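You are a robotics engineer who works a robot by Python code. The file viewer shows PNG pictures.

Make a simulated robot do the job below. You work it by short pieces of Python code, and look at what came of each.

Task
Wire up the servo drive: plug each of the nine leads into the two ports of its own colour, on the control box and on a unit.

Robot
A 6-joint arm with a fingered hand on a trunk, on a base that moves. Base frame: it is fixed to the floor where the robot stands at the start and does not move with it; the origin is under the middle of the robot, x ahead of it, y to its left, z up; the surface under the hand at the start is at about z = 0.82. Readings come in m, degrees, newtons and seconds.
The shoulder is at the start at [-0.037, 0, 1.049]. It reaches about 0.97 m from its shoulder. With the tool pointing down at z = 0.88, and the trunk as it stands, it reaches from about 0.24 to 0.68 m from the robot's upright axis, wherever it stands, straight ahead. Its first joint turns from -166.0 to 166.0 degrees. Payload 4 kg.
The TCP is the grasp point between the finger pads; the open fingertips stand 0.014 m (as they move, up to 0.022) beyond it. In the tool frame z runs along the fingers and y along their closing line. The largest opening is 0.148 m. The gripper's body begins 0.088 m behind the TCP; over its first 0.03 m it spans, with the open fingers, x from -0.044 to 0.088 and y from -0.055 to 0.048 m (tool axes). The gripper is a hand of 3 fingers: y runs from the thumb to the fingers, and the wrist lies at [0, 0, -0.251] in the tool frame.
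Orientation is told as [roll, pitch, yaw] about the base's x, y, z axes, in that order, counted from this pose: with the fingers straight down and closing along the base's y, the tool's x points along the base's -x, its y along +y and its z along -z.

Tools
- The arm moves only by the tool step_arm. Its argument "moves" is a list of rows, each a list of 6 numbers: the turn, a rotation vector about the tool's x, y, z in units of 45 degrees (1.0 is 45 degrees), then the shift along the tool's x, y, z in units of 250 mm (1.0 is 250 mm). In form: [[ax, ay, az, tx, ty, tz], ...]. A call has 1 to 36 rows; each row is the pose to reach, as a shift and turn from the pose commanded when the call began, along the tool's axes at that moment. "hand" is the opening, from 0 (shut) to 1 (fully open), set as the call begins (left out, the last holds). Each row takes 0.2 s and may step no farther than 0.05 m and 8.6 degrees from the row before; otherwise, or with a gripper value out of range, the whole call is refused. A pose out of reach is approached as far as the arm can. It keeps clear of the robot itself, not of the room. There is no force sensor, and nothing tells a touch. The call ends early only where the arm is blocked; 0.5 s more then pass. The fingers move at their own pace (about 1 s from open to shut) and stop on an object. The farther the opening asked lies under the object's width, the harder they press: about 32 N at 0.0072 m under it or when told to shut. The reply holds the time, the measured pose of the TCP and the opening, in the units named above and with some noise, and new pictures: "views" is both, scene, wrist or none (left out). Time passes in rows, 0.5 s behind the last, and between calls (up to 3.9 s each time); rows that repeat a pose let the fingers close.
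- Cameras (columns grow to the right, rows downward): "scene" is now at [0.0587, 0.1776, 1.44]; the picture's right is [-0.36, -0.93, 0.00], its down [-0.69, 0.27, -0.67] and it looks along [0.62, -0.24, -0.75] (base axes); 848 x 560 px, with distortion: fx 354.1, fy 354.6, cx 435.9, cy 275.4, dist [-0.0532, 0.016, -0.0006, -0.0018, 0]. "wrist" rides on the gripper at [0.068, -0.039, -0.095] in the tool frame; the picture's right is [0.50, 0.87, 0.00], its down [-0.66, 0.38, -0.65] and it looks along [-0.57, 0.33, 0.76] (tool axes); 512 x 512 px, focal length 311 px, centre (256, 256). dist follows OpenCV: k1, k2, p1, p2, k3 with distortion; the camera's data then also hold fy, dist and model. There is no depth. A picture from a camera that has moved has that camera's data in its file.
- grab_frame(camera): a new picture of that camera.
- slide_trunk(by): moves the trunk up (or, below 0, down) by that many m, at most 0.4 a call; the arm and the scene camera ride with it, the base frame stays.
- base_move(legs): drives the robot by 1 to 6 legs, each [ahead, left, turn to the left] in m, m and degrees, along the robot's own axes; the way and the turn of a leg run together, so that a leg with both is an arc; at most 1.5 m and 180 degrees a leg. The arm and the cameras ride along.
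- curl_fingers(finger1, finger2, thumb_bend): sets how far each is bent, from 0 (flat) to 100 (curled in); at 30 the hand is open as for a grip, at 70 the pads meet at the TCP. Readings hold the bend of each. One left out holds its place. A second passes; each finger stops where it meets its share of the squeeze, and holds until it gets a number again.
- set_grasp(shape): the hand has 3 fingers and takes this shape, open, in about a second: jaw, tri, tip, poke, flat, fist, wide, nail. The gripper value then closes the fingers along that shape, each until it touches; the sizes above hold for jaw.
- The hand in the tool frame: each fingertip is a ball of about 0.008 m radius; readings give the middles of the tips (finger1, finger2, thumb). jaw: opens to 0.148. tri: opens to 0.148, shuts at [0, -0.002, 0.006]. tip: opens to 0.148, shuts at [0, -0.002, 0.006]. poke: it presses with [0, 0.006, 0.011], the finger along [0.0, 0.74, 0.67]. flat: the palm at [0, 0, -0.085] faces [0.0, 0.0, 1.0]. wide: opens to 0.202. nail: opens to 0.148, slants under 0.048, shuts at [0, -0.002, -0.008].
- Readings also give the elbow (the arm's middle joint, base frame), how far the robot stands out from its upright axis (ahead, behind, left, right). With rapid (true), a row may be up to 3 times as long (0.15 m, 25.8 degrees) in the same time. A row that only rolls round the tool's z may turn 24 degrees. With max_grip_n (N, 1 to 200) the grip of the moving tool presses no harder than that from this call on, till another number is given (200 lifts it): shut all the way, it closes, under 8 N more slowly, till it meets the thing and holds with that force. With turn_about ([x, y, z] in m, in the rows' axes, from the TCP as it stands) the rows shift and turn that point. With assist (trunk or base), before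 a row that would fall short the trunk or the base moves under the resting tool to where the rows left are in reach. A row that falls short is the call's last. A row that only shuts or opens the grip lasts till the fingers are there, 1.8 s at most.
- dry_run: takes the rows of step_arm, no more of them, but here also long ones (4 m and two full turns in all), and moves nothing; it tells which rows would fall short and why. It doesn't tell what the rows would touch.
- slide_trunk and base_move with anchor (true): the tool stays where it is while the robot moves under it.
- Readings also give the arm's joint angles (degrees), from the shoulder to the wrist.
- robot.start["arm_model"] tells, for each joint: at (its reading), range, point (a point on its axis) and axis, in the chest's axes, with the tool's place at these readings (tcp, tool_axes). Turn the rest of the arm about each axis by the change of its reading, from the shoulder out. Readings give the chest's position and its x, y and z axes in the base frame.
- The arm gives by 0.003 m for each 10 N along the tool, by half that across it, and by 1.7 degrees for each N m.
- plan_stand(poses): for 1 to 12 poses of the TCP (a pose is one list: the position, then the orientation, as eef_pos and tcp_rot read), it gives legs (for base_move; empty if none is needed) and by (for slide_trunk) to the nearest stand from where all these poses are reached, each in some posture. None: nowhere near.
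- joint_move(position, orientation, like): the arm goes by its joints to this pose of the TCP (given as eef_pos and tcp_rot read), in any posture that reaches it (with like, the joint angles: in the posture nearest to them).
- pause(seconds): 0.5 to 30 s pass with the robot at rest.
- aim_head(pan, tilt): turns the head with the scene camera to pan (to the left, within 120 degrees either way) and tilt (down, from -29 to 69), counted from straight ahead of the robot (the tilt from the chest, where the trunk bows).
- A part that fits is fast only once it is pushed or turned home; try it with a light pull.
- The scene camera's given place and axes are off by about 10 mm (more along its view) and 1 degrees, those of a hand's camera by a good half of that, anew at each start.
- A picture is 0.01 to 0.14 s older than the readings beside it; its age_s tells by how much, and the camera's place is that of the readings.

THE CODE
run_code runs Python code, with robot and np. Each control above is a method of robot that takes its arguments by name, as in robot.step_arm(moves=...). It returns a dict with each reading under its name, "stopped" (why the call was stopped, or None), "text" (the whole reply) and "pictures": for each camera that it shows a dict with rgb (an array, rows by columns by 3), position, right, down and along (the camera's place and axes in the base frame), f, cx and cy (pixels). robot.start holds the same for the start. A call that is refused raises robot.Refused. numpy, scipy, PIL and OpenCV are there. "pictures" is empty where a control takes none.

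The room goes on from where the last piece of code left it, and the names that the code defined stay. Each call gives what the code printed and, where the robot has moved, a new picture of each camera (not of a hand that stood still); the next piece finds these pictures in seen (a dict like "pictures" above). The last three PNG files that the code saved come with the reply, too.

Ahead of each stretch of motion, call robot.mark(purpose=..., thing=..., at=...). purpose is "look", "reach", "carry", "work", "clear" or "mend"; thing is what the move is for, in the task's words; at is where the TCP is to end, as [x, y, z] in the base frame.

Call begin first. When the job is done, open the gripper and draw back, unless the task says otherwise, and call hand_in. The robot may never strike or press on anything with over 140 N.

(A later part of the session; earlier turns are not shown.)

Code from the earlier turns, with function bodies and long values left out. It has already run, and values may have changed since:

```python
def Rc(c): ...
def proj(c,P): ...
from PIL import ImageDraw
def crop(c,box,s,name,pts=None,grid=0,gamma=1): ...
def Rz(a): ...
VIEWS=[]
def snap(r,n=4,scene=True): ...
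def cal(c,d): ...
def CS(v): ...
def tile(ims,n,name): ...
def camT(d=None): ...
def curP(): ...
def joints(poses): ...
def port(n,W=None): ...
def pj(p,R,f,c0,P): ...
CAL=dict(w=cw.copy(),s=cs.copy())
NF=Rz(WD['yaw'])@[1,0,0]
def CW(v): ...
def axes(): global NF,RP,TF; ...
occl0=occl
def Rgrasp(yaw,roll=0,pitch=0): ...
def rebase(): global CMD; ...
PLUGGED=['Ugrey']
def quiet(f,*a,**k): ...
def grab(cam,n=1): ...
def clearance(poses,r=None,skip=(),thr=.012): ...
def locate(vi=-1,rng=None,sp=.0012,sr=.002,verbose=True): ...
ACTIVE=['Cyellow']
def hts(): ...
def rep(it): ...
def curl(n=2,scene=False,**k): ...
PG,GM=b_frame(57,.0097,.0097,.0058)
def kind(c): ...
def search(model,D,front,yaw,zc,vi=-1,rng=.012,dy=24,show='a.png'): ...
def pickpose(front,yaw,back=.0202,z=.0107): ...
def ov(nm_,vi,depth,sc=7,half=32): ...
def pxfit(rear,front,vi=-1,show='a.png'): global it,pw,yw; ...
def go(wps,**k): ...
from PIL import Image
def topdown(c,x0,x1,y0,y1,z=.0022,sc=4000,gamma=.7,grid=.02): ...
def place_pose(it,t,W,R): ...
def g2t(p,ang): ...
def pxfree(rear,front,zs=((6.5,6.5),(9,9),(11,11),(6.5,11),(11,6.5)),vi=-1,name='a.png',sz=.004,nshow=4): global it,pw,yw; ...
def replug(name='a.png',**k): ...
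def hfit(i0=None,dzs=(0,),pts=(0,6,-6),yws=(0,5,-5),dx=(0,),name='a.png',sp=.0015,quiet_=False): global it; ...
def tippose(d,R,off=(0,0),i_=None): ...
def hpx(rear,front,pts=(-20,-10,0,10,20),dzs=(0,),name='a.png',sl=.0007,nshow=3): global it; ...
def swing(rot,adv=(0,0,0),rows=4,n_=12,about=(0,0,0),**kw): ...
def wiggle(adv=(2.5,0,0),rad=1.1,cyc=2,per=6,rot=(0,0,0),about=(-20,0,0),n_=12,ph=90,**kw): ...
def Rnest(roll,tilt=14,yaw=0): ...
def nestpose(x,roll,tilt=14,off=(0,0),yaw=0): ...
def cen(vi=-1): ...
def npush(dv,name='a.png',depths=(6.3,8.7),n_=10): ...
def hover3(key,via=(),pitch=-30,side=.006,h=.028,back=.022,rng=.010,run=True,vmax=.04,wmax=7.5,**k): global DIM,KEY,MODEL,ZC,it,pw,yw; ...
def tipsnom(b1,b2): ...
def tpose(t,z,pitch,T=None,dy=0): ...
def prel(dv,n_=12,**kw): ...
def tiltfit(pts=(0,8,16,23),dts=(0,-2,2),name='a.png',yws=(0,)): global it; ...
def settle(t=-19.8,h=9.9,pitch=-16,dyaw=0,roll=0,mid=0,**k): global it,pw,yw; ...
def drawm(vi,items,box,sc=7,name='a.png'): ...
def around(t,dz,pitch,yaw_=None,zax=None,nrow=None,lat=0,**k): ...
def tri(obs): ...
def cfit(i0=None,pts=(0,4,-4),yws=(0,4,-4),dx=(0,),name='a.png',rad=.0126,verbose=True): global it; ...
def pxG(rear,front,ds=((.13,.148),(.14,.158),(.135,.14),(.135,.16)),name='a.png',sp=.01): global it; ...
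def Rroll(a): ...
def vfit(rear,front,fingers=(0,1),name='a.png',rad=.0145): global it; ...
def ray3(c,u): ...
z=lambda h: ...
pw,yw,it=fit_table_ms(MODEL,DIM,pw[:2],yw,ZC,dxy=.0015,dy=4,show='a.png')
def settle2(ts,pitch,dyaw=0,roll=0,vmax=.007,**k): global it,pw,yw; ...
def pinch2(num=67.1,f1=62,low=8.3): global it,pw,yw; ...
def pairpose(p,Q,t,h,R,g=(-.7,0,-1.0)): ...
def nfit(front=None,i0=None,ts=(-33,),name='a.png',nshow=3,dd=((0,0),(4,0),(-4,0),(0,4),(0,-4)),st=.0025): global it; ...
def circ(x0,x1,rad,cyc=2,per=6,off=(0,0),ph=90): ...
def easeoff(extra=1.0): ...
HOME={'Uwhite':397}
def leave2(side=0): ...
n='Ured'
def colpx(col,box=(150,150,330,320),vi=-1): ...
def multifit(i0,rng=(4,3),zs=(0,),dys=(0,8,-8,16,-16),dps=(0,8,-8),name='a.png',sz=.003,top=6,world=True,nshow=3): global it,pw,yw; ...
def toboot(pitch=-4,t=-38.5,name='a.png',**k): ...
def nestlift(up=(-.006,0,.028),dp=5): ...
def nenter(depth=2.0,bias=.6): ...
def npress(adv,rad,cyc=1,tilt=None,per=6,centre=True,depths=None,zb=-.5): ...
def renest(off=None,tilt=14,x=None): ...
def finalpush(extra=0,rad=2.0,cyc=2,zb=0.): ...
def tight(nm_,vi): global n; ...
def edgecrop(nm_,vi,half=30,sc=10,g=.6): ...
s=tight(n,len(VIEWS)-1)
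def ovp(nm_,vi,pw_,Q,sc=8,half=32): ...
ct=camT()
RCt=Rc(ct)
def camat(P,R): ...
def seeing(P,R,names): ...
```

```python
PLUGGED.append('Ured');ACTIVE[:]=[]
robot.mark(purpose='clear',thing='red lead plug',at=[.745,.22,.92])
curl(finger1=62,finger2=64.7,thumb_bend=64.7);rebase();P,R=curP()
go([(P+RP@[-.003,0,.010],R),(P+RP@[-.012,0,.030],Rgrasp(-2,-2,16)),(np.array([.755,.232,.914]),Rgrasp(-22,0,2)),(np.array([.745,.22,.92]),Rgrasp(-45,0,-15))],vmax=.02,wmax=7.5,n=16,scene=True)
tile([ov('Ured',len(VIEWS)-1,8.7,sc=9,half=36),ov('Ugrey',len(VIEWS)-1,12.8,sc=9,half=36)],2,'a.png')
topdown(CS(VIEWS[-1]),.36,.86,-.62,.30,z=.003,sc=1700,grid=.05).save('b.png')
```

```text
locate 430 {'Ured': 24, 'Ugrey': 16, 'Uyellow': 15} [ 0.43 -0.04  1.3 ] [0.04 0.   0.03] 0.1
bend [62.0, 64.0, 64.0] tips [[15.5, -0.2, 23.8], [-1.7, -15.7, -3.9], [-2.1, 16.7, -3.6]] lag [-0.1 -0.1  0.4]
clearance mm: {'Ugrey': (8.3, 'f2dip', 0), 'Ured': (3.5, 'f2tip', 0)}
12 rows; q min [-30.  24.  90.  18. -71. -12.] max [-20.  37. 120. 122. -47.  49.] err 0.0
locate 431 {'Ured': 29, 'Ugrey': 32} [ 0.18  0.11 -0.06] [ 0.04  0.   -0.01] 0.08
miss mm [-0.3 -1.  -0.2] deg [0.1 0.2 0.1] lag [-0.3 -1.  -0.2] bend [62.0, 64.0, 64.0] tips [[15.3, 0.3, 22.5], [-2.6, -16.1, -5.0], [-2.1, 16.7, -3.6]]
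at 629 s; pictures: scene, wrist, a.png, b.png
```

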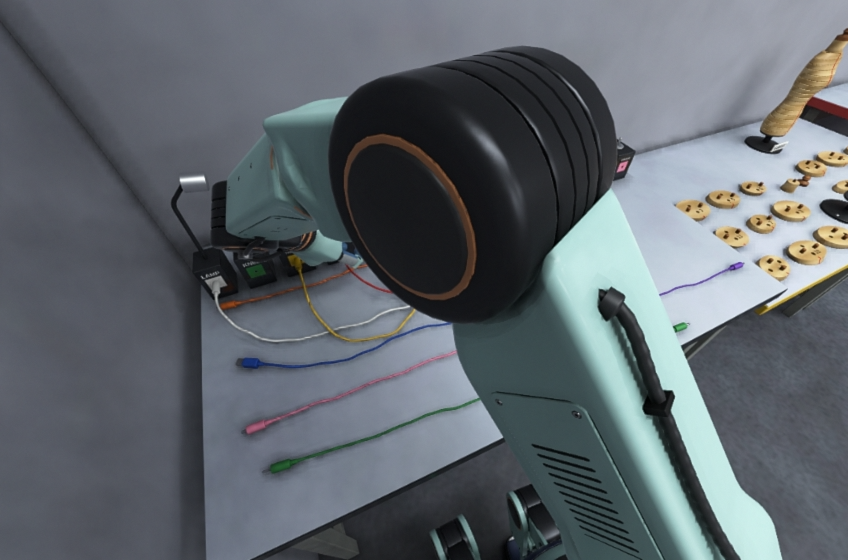

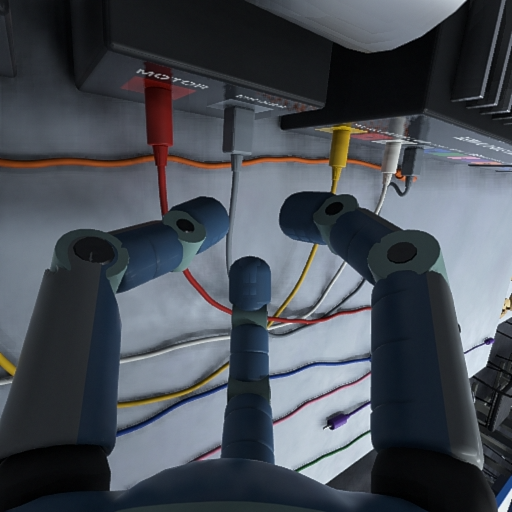

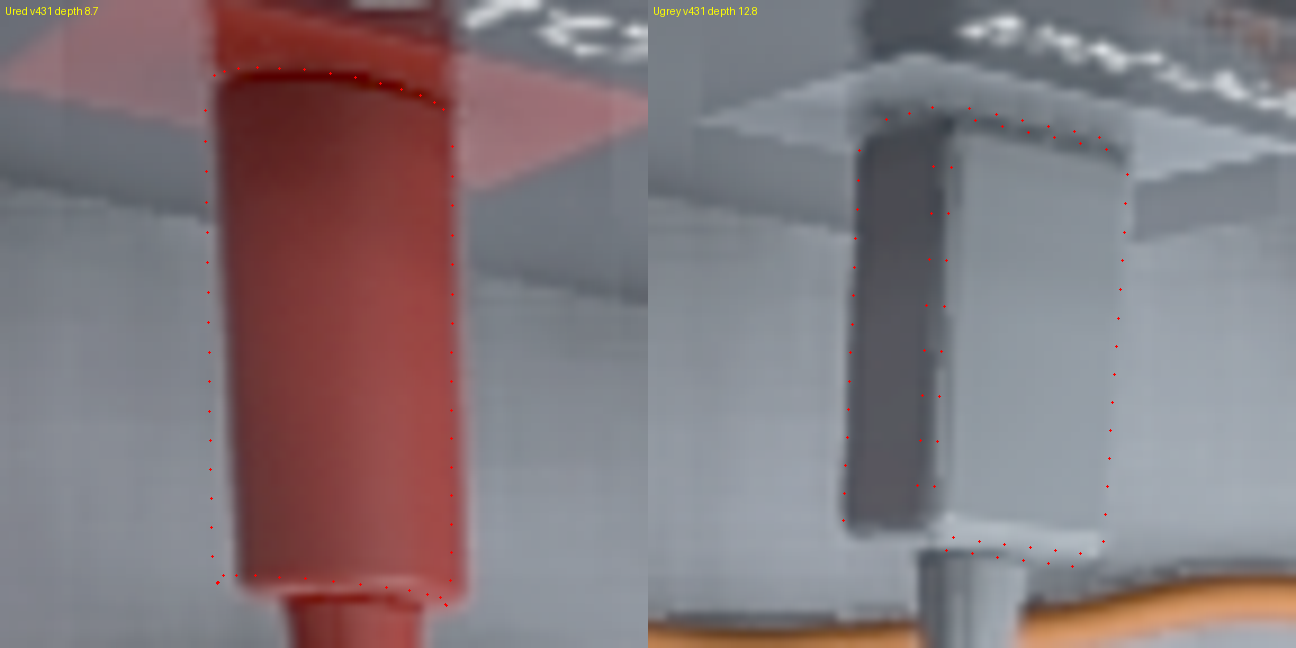

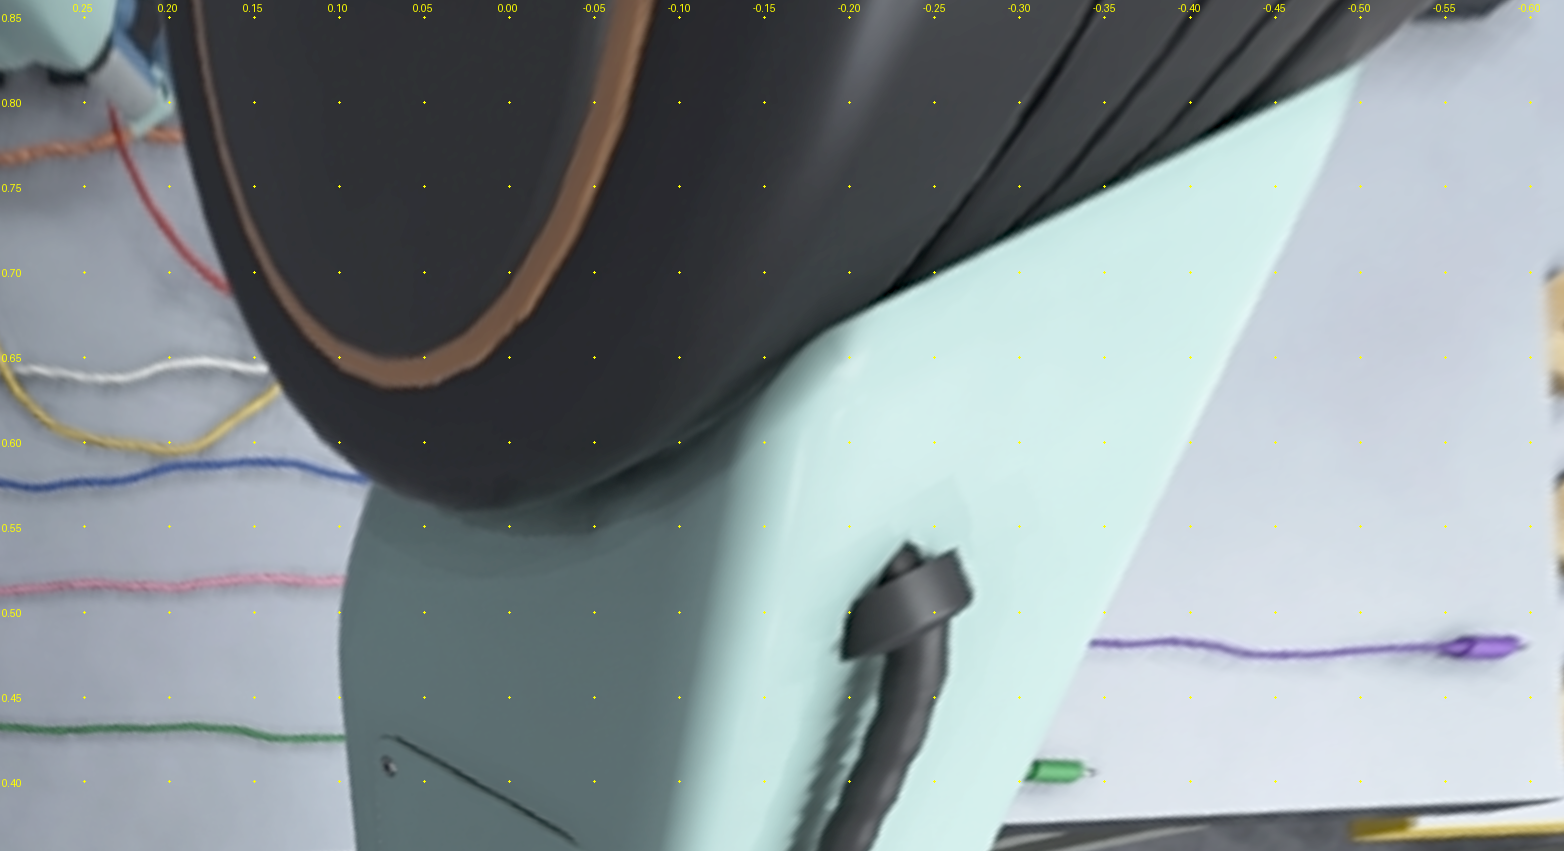

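```python
HOME['Ured']=431;vi=len(VIEWS)-1
tile([ov('Cyellow',vi,13.4,sc=11,half=24),ov('Cwhite',vi,8.7,sc=11,half=22),ov('Cgrey',vi,12.8,sc=11,half=22)],3,'a.png')
crop(CW(VIEWS[-1]),(310,100,440,210),9,None,gamma=.6,grid=20).save('b.png')
print([(i,v['s'] is not None) for i,v in enumerate(VIEWS)][-25:])
c=seen['scene'];print(c.keys())
```

```text
[(407, False), (408, False), (409, False), (410, False), (411, False), (412, False), (413, False), (414, False), (415, False), (416, False), (417, False), (418, False), (419, False), (420, False), (421, False), (422, False), (423, False), (424, False), (425, False), (426, False), (427, False), (428, False), (429, False), (430, False), (431, True)]
dict_keys(['position', 'right', 'down', 'along', 'f', 'cx', 'cy', 'fy', 'dist', 'model', 'age_s', 'rgb'])
at 629 s; pictures: a.png, b.png
```

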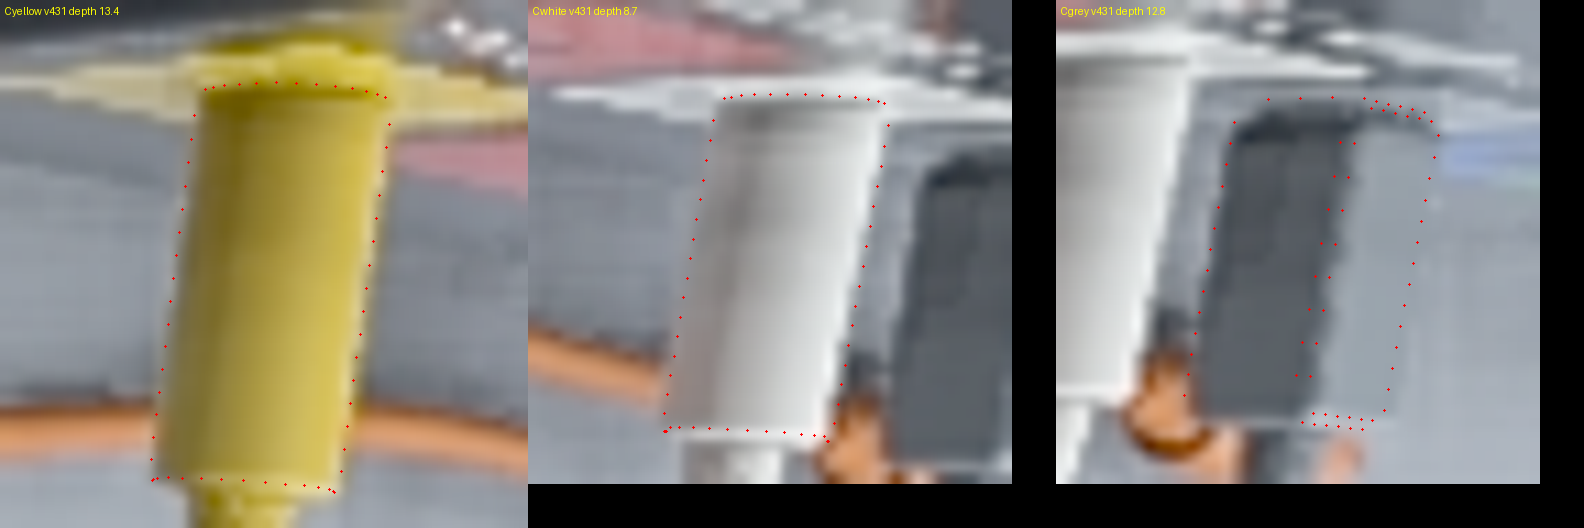

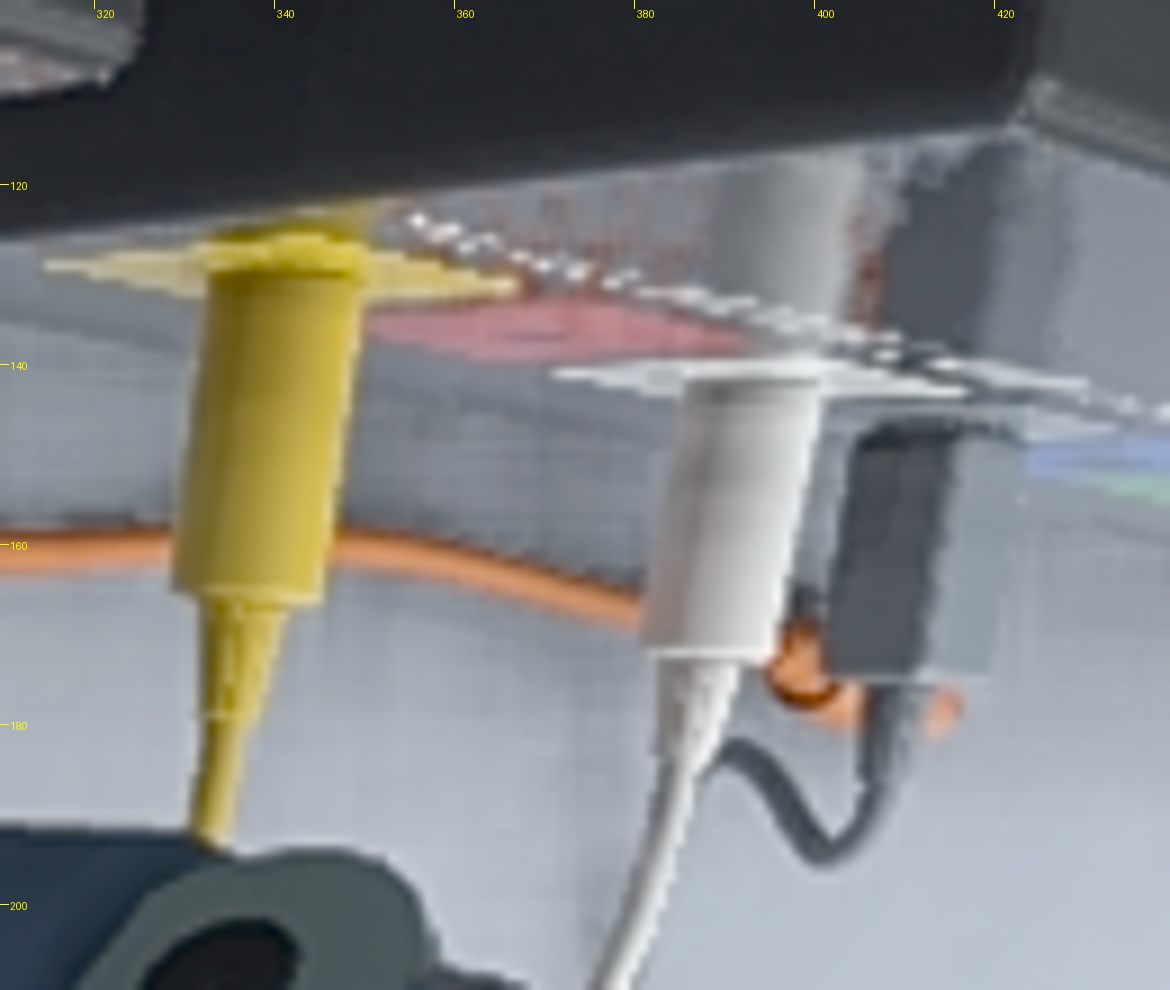

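```python
KEY='redR';n='Cred';rebase()
robot.mark(purpose='reach',thing='red lead plug',at=[.66,-.25,.83])
W=[(np.array([.705,.08,.925]),Rgrasp(-66,0,-12)),(np.array([.668,-.10,.90]),Rgrasp(-84,0,-9)),(np.array([.660,-.20,.872]),Rgrasp(-90,0,-8))]
ps=go(W,vmax=.045,wmax=7.5,run=False);print(joints(ps)[0].round(0)[::2])
go(W,vmax=.045,wmax=7.5,n=8,scene=True)
topdown(CS(VIEWS[-1]),.36,.86,-.62,.30,z=.003,sc=1700,grid=.05).save('b.png')
```

```text
clearance mm: {}
12 rows; q min [-28.  21.  90. 117. -61. -11.] max [ 10.  29. 101. 122. -54.   5.] err 0.0
[[-28.  26.  90. 122. -56. -11.]
 [-24.  24.  95. 121. -60.  -5.]
 [-16.  22.  99. 121. -61.   0.]
 [ -7.  22. 101. 120. -59.   3.]
 [  2.  25. 100. 119. -57.   5.]
 [  9.  29.  97. 117. -54.   5.]]
clearance mm: {}
12 rows; q min [-28.  21.  90. 117. -61. -11.] max [ 10.  29. 101. 122. -54.   5.] err 0.0
locate 432 {} [0. 0. 0.] [0. 0. 0.] None
miss mm [-0.9  0.1 -0.7] deg [ 0.2 -0.1 -0.1] lag [-0.9  0.1 -0.7] bend [62.0, 64.0, 64.0] tips [[15.3, 0.3, 22.5], [-2.6, -16.1, -5.0], [-2.1, 16.7, -3.6]]
at 632 s; pictures: scene, wrist, b.png
```

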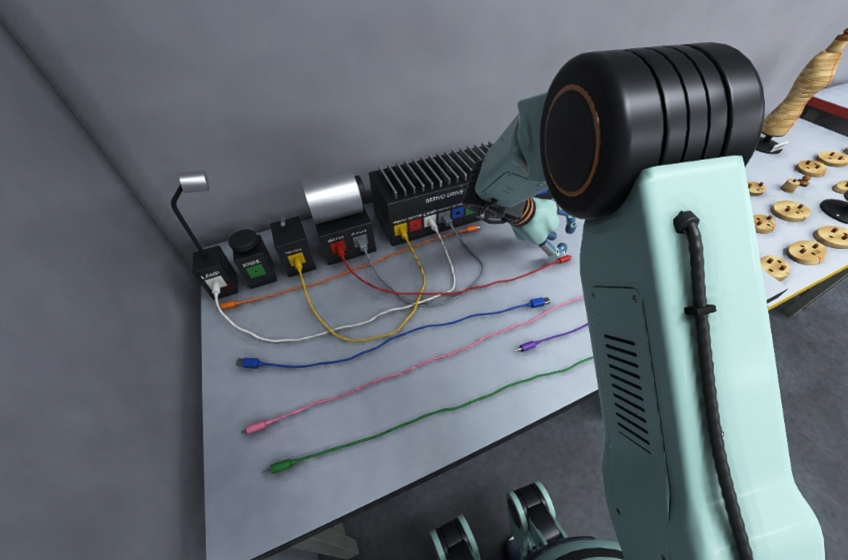

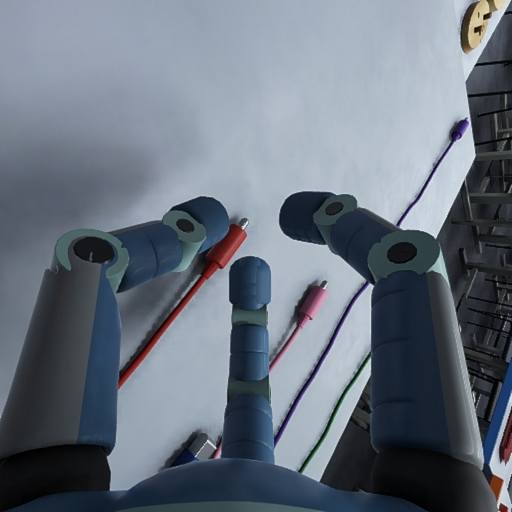

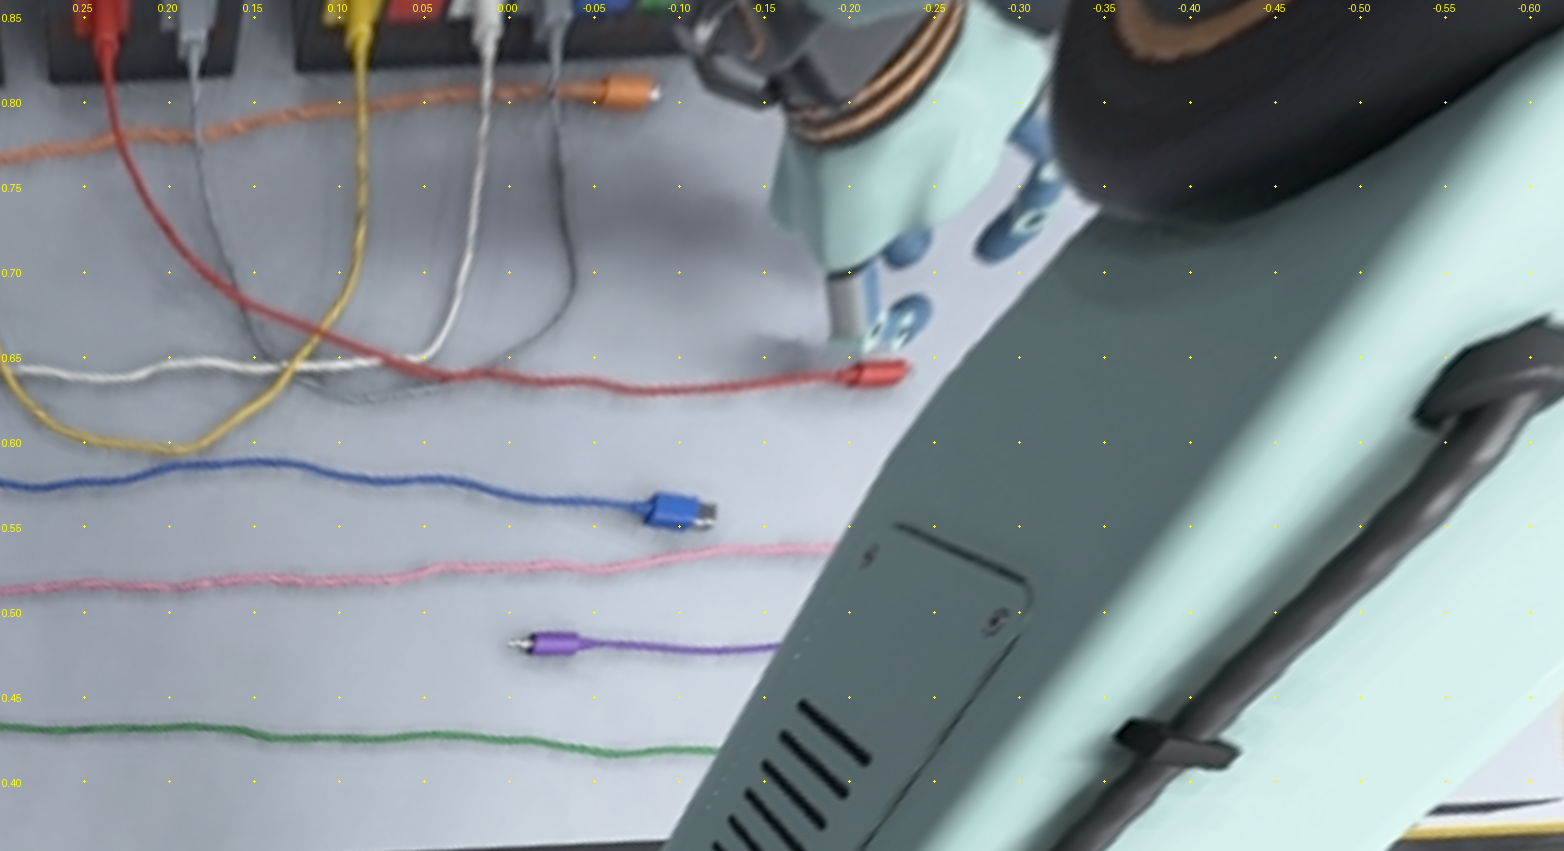

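```python
MODEL,DIM,ZC=kind('red');pxfit((215,260),(239,230));rep(it)
print([(j['range']) for j in robot.start['arm_model']['joints']] if 'joints' in robot.start['arm_model'] else robot.start['arm_model'])
for P_,a in [((.52,-.185,.835),(-25,0,-6)),((.52,-.20,.835),(-32,0,-6)),((.555,-.01,.835),(0,0,-6)),((.555,.06,.835),(20,0,-6)),((.615,-.06,.835),(0,0,-6))]:
    Q,e=joints([(np.array(P_),Rgrasp(*a))]);print(P_,a,Q.round(0),round(e,4))
```

```text
on table [ 0.6376 -0.2248  0.8275] -87.0 scores [59, 59, 59, 59, 59, 58, 59] sd [0.1  0.13] 0.4
[-196.1 -283.4  -38.6] -89.7
432 G [ 30.8 -21.5 -39.8] [-0.6 -8.3  3.1] n 70 sc 59 med 0.14 f1,f2,th in plug [[-5.2, 22.0, 63.9], [-27.8, 6.9, 39.2], [-25.3, 39.6, 40.6]]
{'at': [-14.38, -1.07, 0.0, 86.45, -2.56, 84.61, -75.56], 'range': [[-164.0, 164.0], [-84.0, 118.0], [0.0, 0.0], [2.0, 147.0], [-164.0, 164.0], [-115.0, 115.0], [-172.0, 172.0]], 'point': [[0.03, 0.0, -0.1675], [0.03, 0.0, 0.0], [0.028, -0.0005, 0.1123], [0.0601, 0.0077, 0.375], [0.1639, 0.0343, 0.4218], [0.3908, 0.0925, 0.4408], [0.4033, 0.0925, 0.3719]], 'axis': [[0.0, 0.0, -1.0], [-0.2484, 0.9687, 0.0], [0.0, 0.0, 0.0], [-0.2484, 0.9687, 0.0], [0.9655, 0.2476, 0.0805], [-0.2447, 0.9686, -0.0445], [0.1794, 0.0001, -0.9838]], 'slides': [False, False, False, False, False, False, False], 'tcp': [0.4357, 0.0925, 0.1941], 'tool_axes': [[-0.9838, 0.0006, -0.1794], [0.0006, 1.0, 0.0002], [0.1794, 0.0001, -0.9838]]}
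(0.52, -0.185, 0.835) (-25, 0, -6) [[ 41.  16. 147. -25. -45.  73.]] 0.0
(0.52, -0.2, 0.835) (-32, 0, -6) [[ 39.  16. 146. -14. -43.  72.]] 0.0
(0.555, -0.01, 0.835) (0, 0, -6) [[ 24.  12. 147. -36. -41.  75.]] 0.0279
(0.555, 0.06, 0.835) (20, 0, -6) [[ 22.  13. 147. -54. -46.  75.]] 0.0188
(0.615, -0.06, 0.835) (0, 0, -6) [[ 27.  17. 140. -37. -42.  75.]] 0.0
at 632 s; pictures: a.png
```

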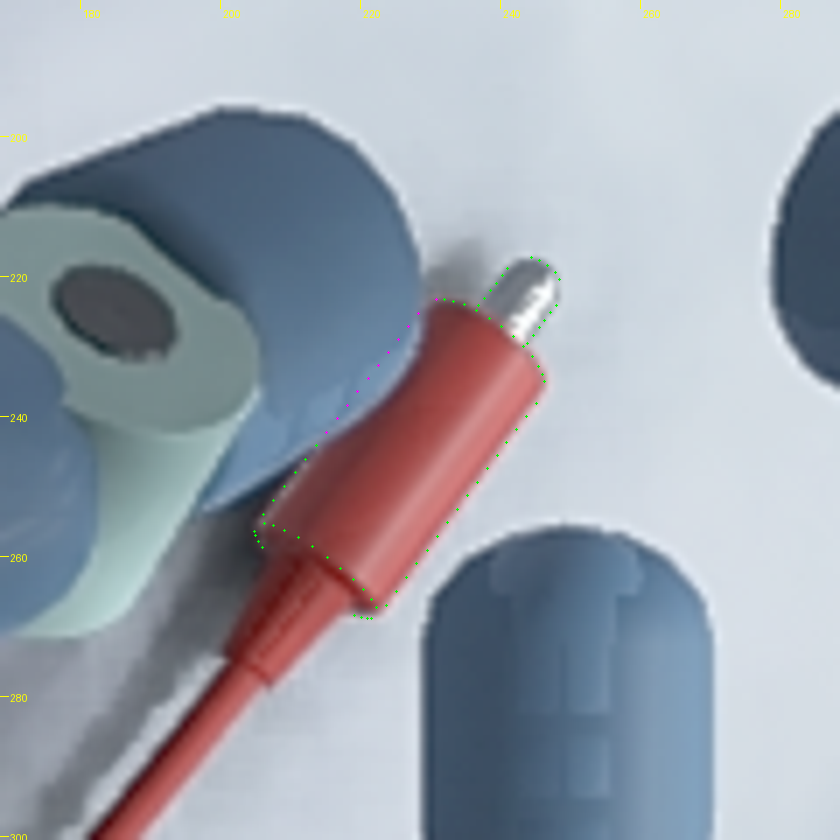

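```python
robot.mark(purpose='reach',thing='red lead plug',at=[float(x) for x in pickpose(pw,yw)[0]])
r=robot.slide_trunk(by=.09,anchor=True);print(r['stopped']);snap(r,8,False);rebase()
print(VIEWS[-1]['r']['chest position'],VIEWS[-1]['r']['joint angles'])
pw,yw,it=search(MODEL,DIM,pw[:2],yw,ZC,show='a.png',rng=.005,dy=4);rep(it)
for P_,a in [((.521,-.168,.835),(-38,0,-8)),((.555,-.01,.835),(0,0,-6))]:
    Q,e=joints([(np.array(P_),Rgrasp(*a))]);print(P_,a,Q.round(0),round(e,4))
```

```text
None
[0.1077, 0.0818, 1.1028] [9.6, 40.8, 0.0, 97.6, 109.7, -50.4, 16.6]
found [ 0.6388 -0.224   0.8275] -87.4 off guess [1.3 0.8] -0.4 scores [59, 59, 58, 59, 59] med 0.13
433 G [ 30.1 -20.7 -38.6] [-0.7 -8.2  2.8] n 70 sc 59 med 0.13 f1,f2,th in plug [[-4.8, 21.0, 62.7], [-27.2, 5.8, 38.0], [-24.9, 38.5, 39.5]]
(0.521, -0.168, 0.835) (-38, 0, -8) [[ 28.  33. 146.   6. -56.  66.]] 0.0
(0.555, -0.01, 0.835) (0, 0, -6) [[ 22.  35. 147. -24. -61.  60.]] 0.0182
at 634 s; pictures: scene, wrist, a.png
```

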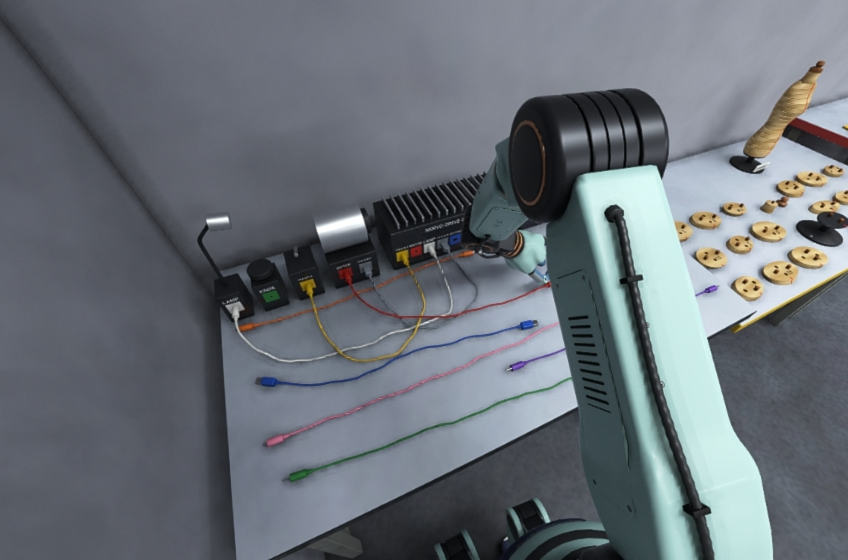

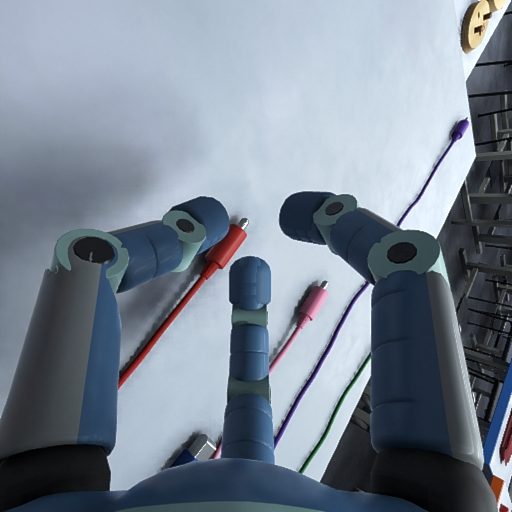

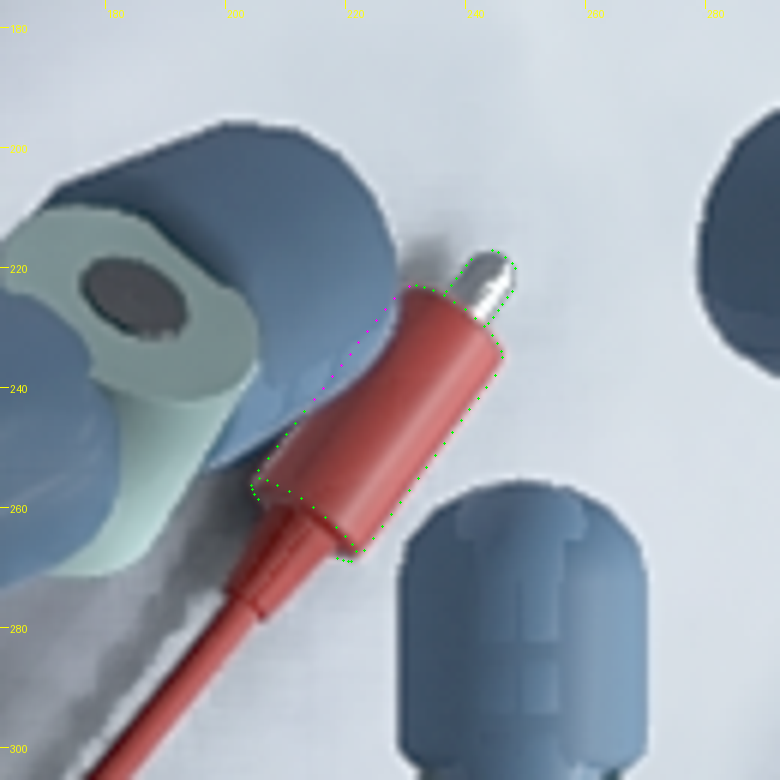

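```python
settle2([(-27,30),(-27,15),(-24,11.5)],-8,vmax=.012)
```

```text
clearance mm: {'table': (2.8, 'f2tip', 6)}
7 rows; q min [ 10.  40.  98. 101. -50.  17.] max [ 10.  43. 104. 109. -47.  25.] err 0.0
locate 434 {} [0. 0. 0.] [0. 0. 0.] None
miss mm [ 0.7 -1.3  0.7] deg [-0.3 -0.   0.1] lag [ 0.7 -1.3  0.7] bend [62.0, 64.0, 64.0] tips [[15.3, 0.3, 22.5], [-2.6, -16.1, -5.0], [-2.1, 16.7, -3.6]]
on table [ 0.6385 -0.225   0.8276] -87.2 scores [57, 57, 57, 57, 57, 57, 57] sd [0.11 0.11] 0.4
434 G [21.8 -1.1 -6.8] [-0.  -7.8  0.2] n 66 sc 57 med 0.19 f1,f2,th in plug [[-2.4, 1.4, 29.9], [-24.0, -14.9, 5.1], [-23.2, 17.9, 6.4]]
heights [36.4 11.5 12.8]
at 636 s; pictures: scene, wrist, a.png
```

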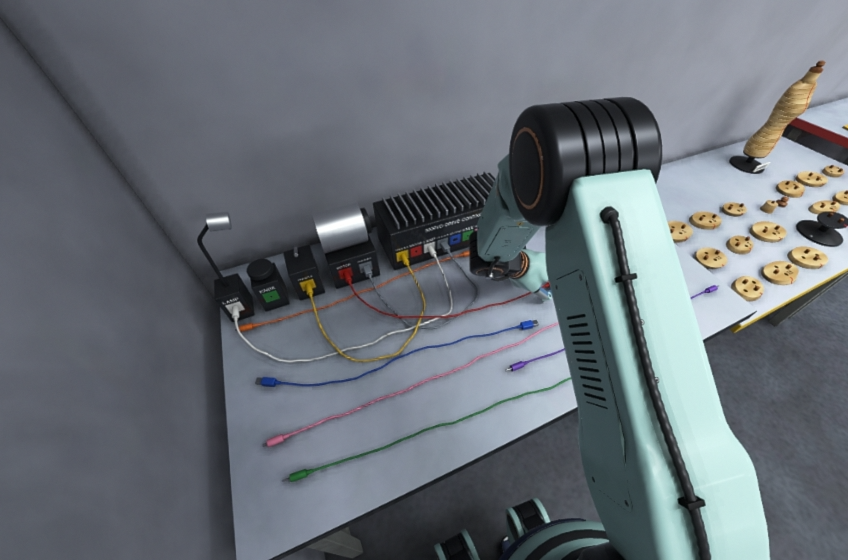

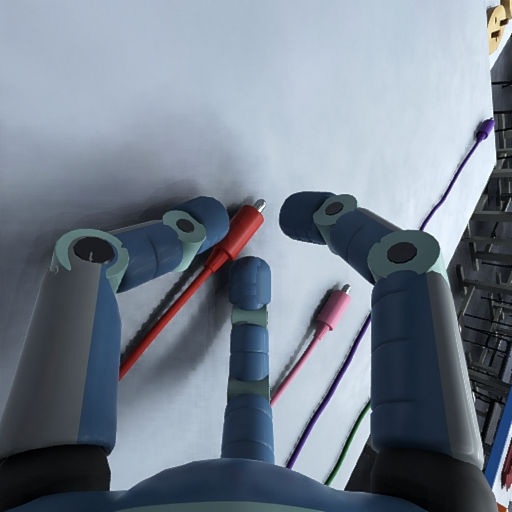

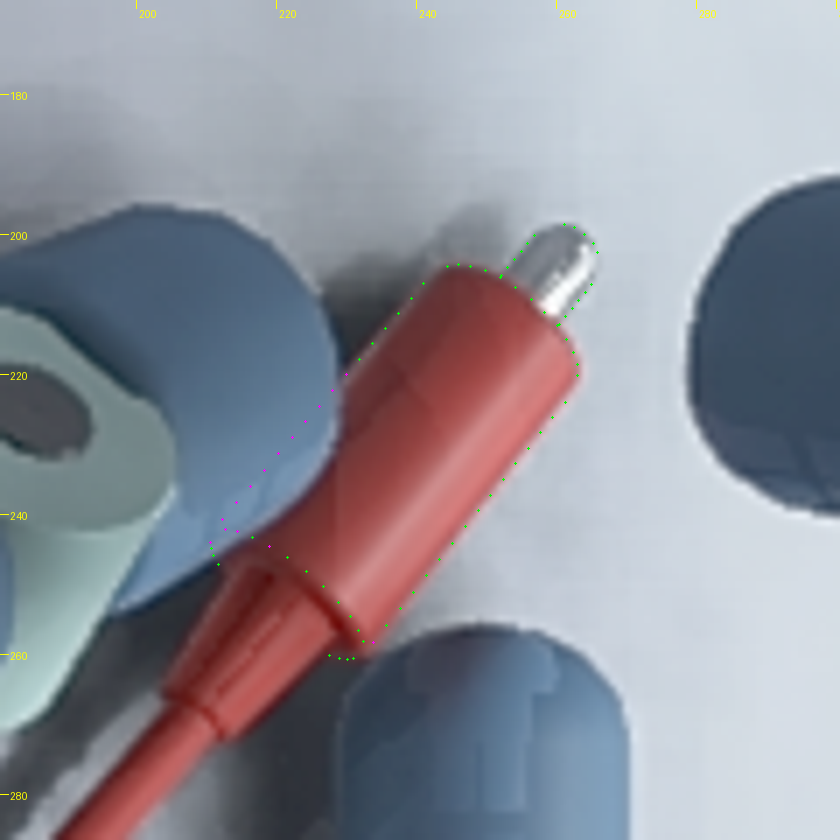

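```python
settle2([(-19.5,9.7)],-8,vmax=.004);pinch2(67.1)
```

```text
clearance mm: {'table': (1.0, 'f2tip', 3)}
4 rows; q min [ 10.  43. 103. 100. -47.  25.] max [ 11.  43. 103. 101. -46.  25.] err 0.0
locate 435 {} [0. 0. 0.] [0. 0. 0.] None
miss mm [-1.8  1.4 -0. ] deg [0.2 0.3 0. ] lag [-1.8  1.4 -0. ] bend [62.0, 64.0, 64.0] tips [[15.3, 0.3, 22.5], [-2.6, -16.1, -5.0], [-2.1, 16.7, -3.6]]
on table [ 0.6378 -0.2237  0.8275] -87.0 scores [56, 50, 56, 56, 31, 56, 56] sd [0.1  0.11] 0.4
435 G [17.5  1.1 -4.7] [ 0.3 -8.2  0.2] n 65 sc 56 med 0.19 f1,f2,th in plug [[1.7, -0.7, 27.2], [-20.0, -17.1, 2.7], [-19.2, 15.7, 3.8]]
heights [33.7  9.1 10.2]
locate 436 {} [0. 0. 0.] [0. 0. 0.] None
bend [62.0, 67.0, 66.0] tips [[15.3, 0.3, 22.5], [-0.2, -11.9, -1.8], [-1.1, 12.5, -2.1]] lag [-1.9  1.5  0.1]
[33.8 12.1 11.8]
on table [ 0.637  -0.2239  0.8275] -87.3 scores [41, 25, 41, 41, 41, 41, 41] sd [0.11 0.12] 0.5
436 G [17.8  0.4 -4.8] [ 0.3 -8.2 -0.1] n 51 sc 41 med 0.2 f1,f2,th in plug [[1.4, 0.1, 27.3], [-17.3, -12.3, 5.5], [-18.3, 12.1, 5.2]]
moved [ 1.2  0.4 -3.5] asked [ 0.   0.  -3.2] h [30.3  8.5  8.3]
on table [ 0.6374 -0.225   0.8275] -87.5 scores [46, 46, 46, 24, 46, 46, 46] sd [0.1  0.11] 0.5
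437 G [17.3  0.4 -1.3] [ 0.2 -8.2 -0.2] n 54 sc 46 med 0.17 f1,f2,th in plug [[1.5, -0.0, 23.8], [-17.3, -12.4, 2.0], [-18.3, 12.0, 1.8]]
[62.0, 67.0, 66.0]
at 639 s; pictures: scene, wrist, a.png
```

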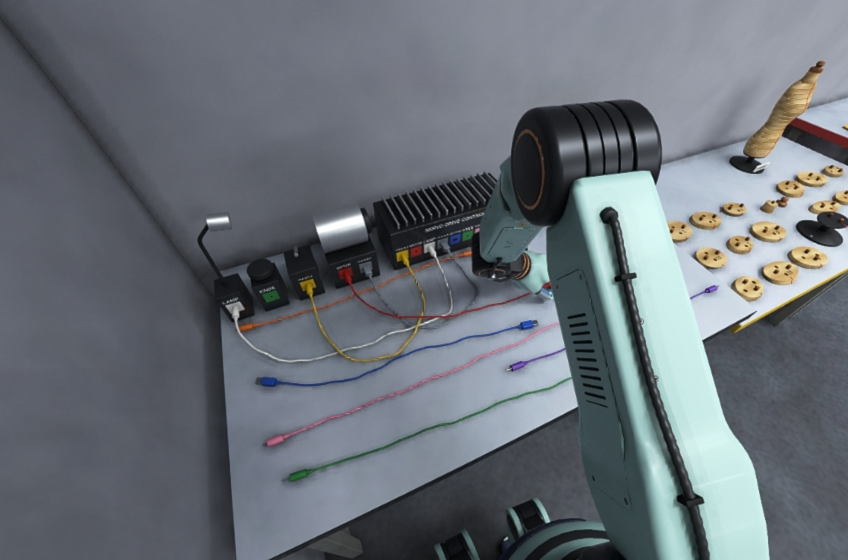

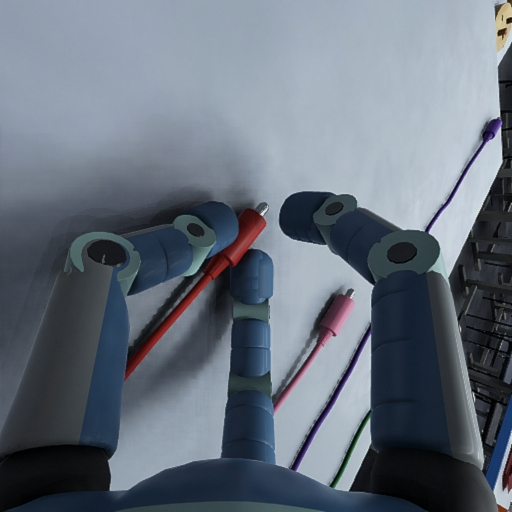

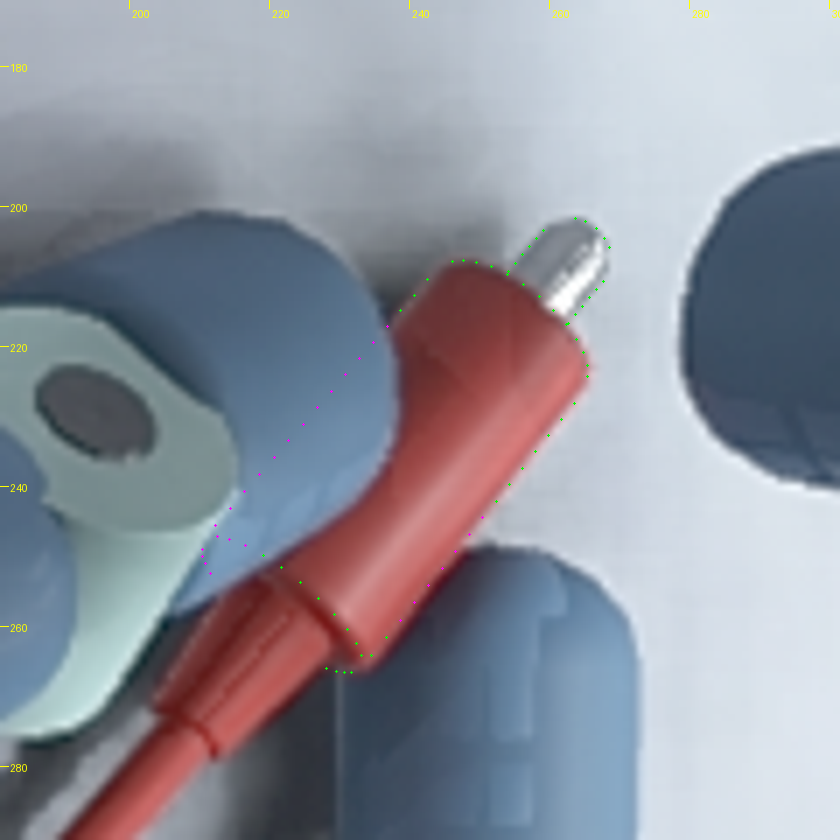

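```python
import inspect
s_=grab('scene',6);w_=grab('wrist',6)
Image.fromarray(s_['rgb']).resize((1696,1120),Image.BICUBIC).save('a.png')
Image.fromarray(w_['rgb']).resize((1024,1024),Image.BICUBIC).save('b.png')
print(VIEWS[-1]['r'])
```

```text
{'stopped': None, 'clock': 639.2, 'eef_pos': [0.6371, -0.2055, 0.8393], 'tcp_rot': [29.9, 40.6, 134.0], 'finger_gap': 0.0177, 'shape': 'fingers', 'bend': [62.0, 67.0, 66.0], 'fingertips': [[0.0195, 0.0109, 0.0064], [-0.0116, 0.0071, 0.0066], [0.0, -0.0144, 0.006]], 'joint angles': [10.9, 43.1, 0.0, 102.9, 100.4, -46.4, 25.3], 'elbow': [0.4493, 0.0267, 1.2992], "joints allow a turn about the tool's z of": [140.0, -190.0], 'trunk travel left (down, up)': [-0.25, 0.067], 'robot x, y, heading': [0.1661, 0.079, -0.2], 'stands out': [0.563, 0.293, 0.356, 0.317], 'chest position': [0.1079, 0.0819, 1.1029], 'chest axes': [[0.988, -0.0057, -0.1541], [0.0057, 1.0, -0.0001], [0.1541, -0.0008, 0.9881]], 'head pan, tilt': [-21.4, 48.2]}
at 639 s; pictures: a.png, b.png
```

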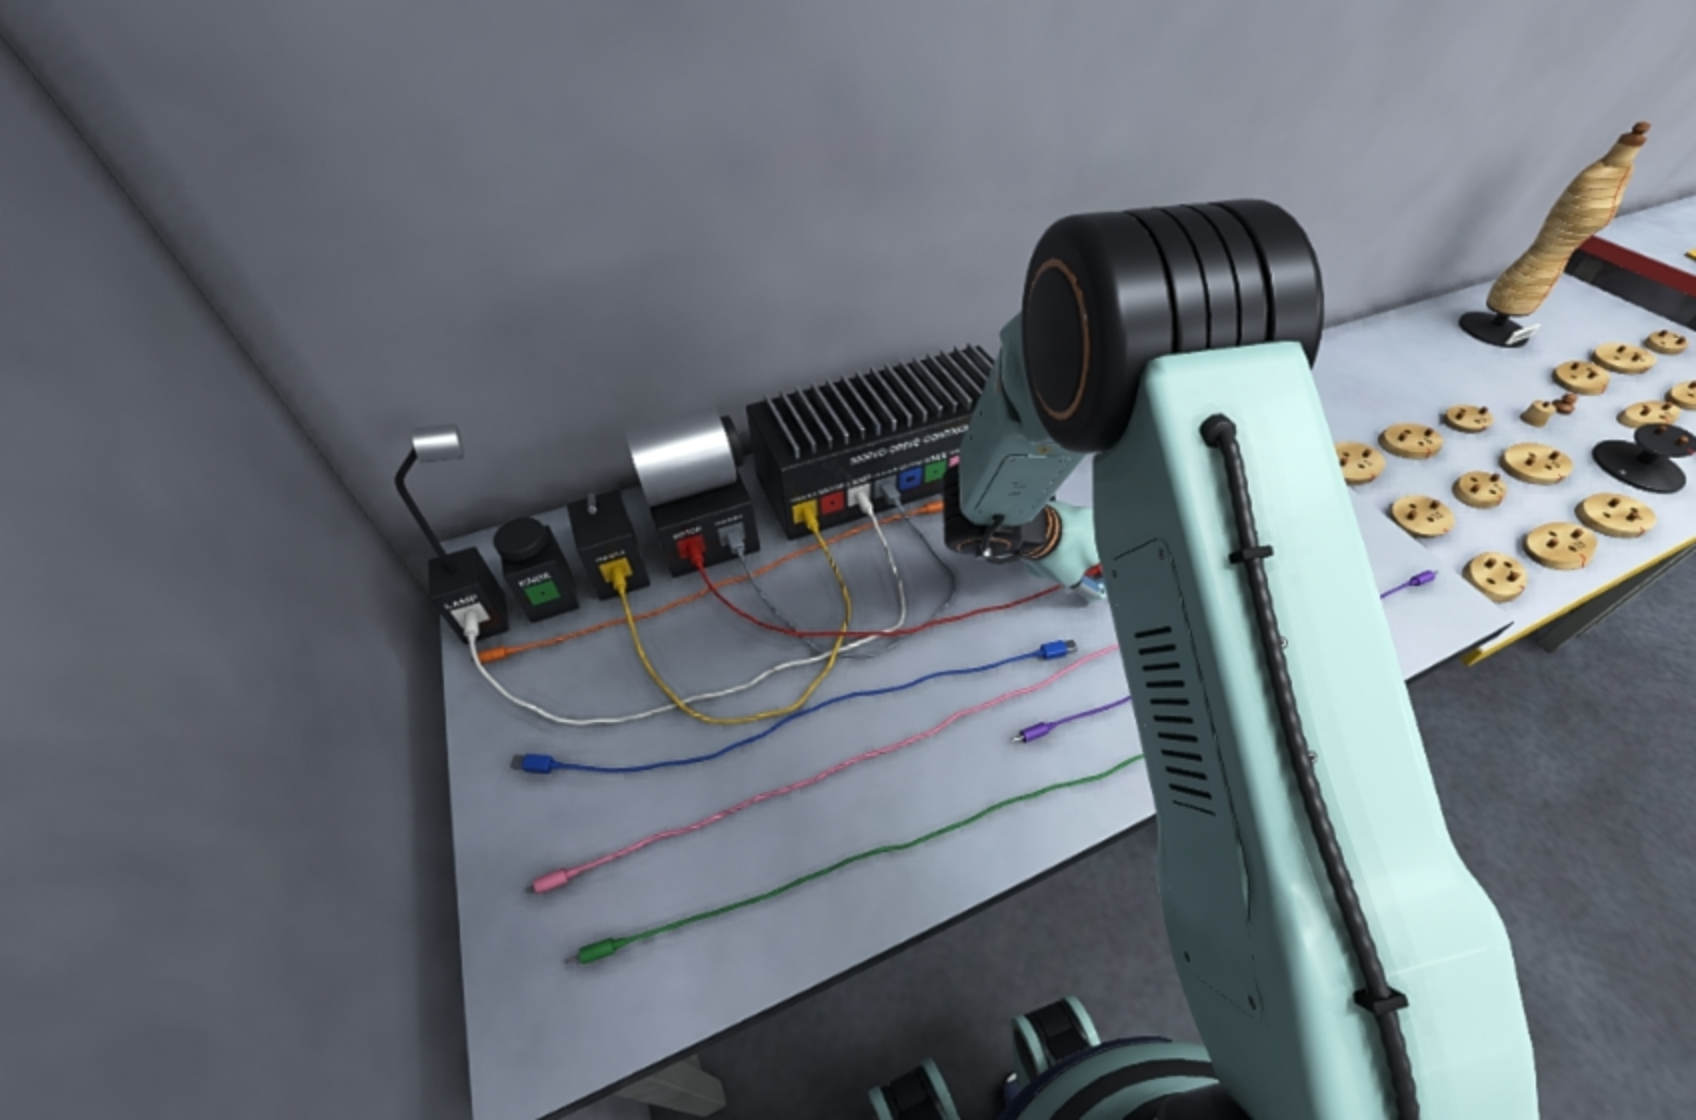

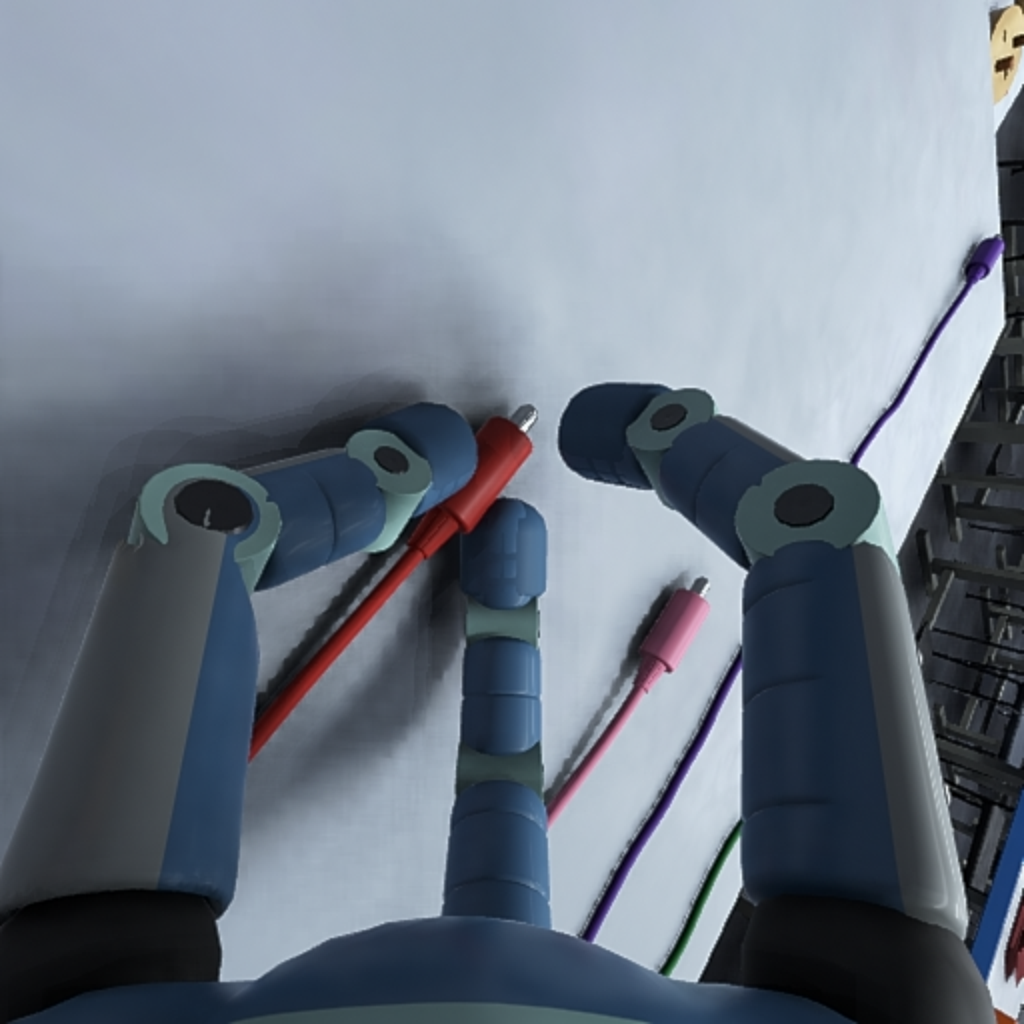

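```python
cs=cal(s_,CAL['s'])
topdown(cs,.40,.86,-.25,.25,sc=2400).save('a.png')
itT=it
for X,hd in (((.537,-.18),-42),((.537,-.195),-45),((.668,-.02),20),((.68,-.03),0)):
    P,R=place_pose(it,-18,np.r_[X,.821+.015],Rgrasp(hd,0,-8));q,e=joints([(P,R)]);print(X,hd,q.round(0),e)
    P,R=pairpose(np.r_[X,.821+.01]+Rz(hd)[:,0]*.018,Rz(hd),-38.5,8.4,Rgrasp(hd,0,-4));q,e=joints([(P,R)]);print('   boot',q.round(0),e)
```

```text
(0.537, -0.18) -42 [[ 26.  32. 143.  12. -51.  66.]] 6.419276981527386e-14
   boot [[ 24.  37. 146.  13. -63.  68.]] 1.9465359000508443e-11
(0.537, -0.195) -45 [[ 27.  33. 141.  14. -49.  66.]] 7.296340959758407e-15
   boot [[ 25.  37. 145.  16. -61.  68.]] 2.3111629484396236e-12
(0.668, -0.02) 20 [[ 24.  36. 125. -54. -44.  75.]] 6.072831509770681e-09
   boot [[ 28.  39. 128. -53. -53.  68.]] 1.17519433844281e-08
(0.68, -0.03) 0 [[ 17.  34. 129. -22. -42.  67.]] 2.8101574059457674e-11
   boot [[ 18.  37. 133. -21. -53.  64.]] 1.6647571978234633e-09
at 639 s; pictures: a.png
```

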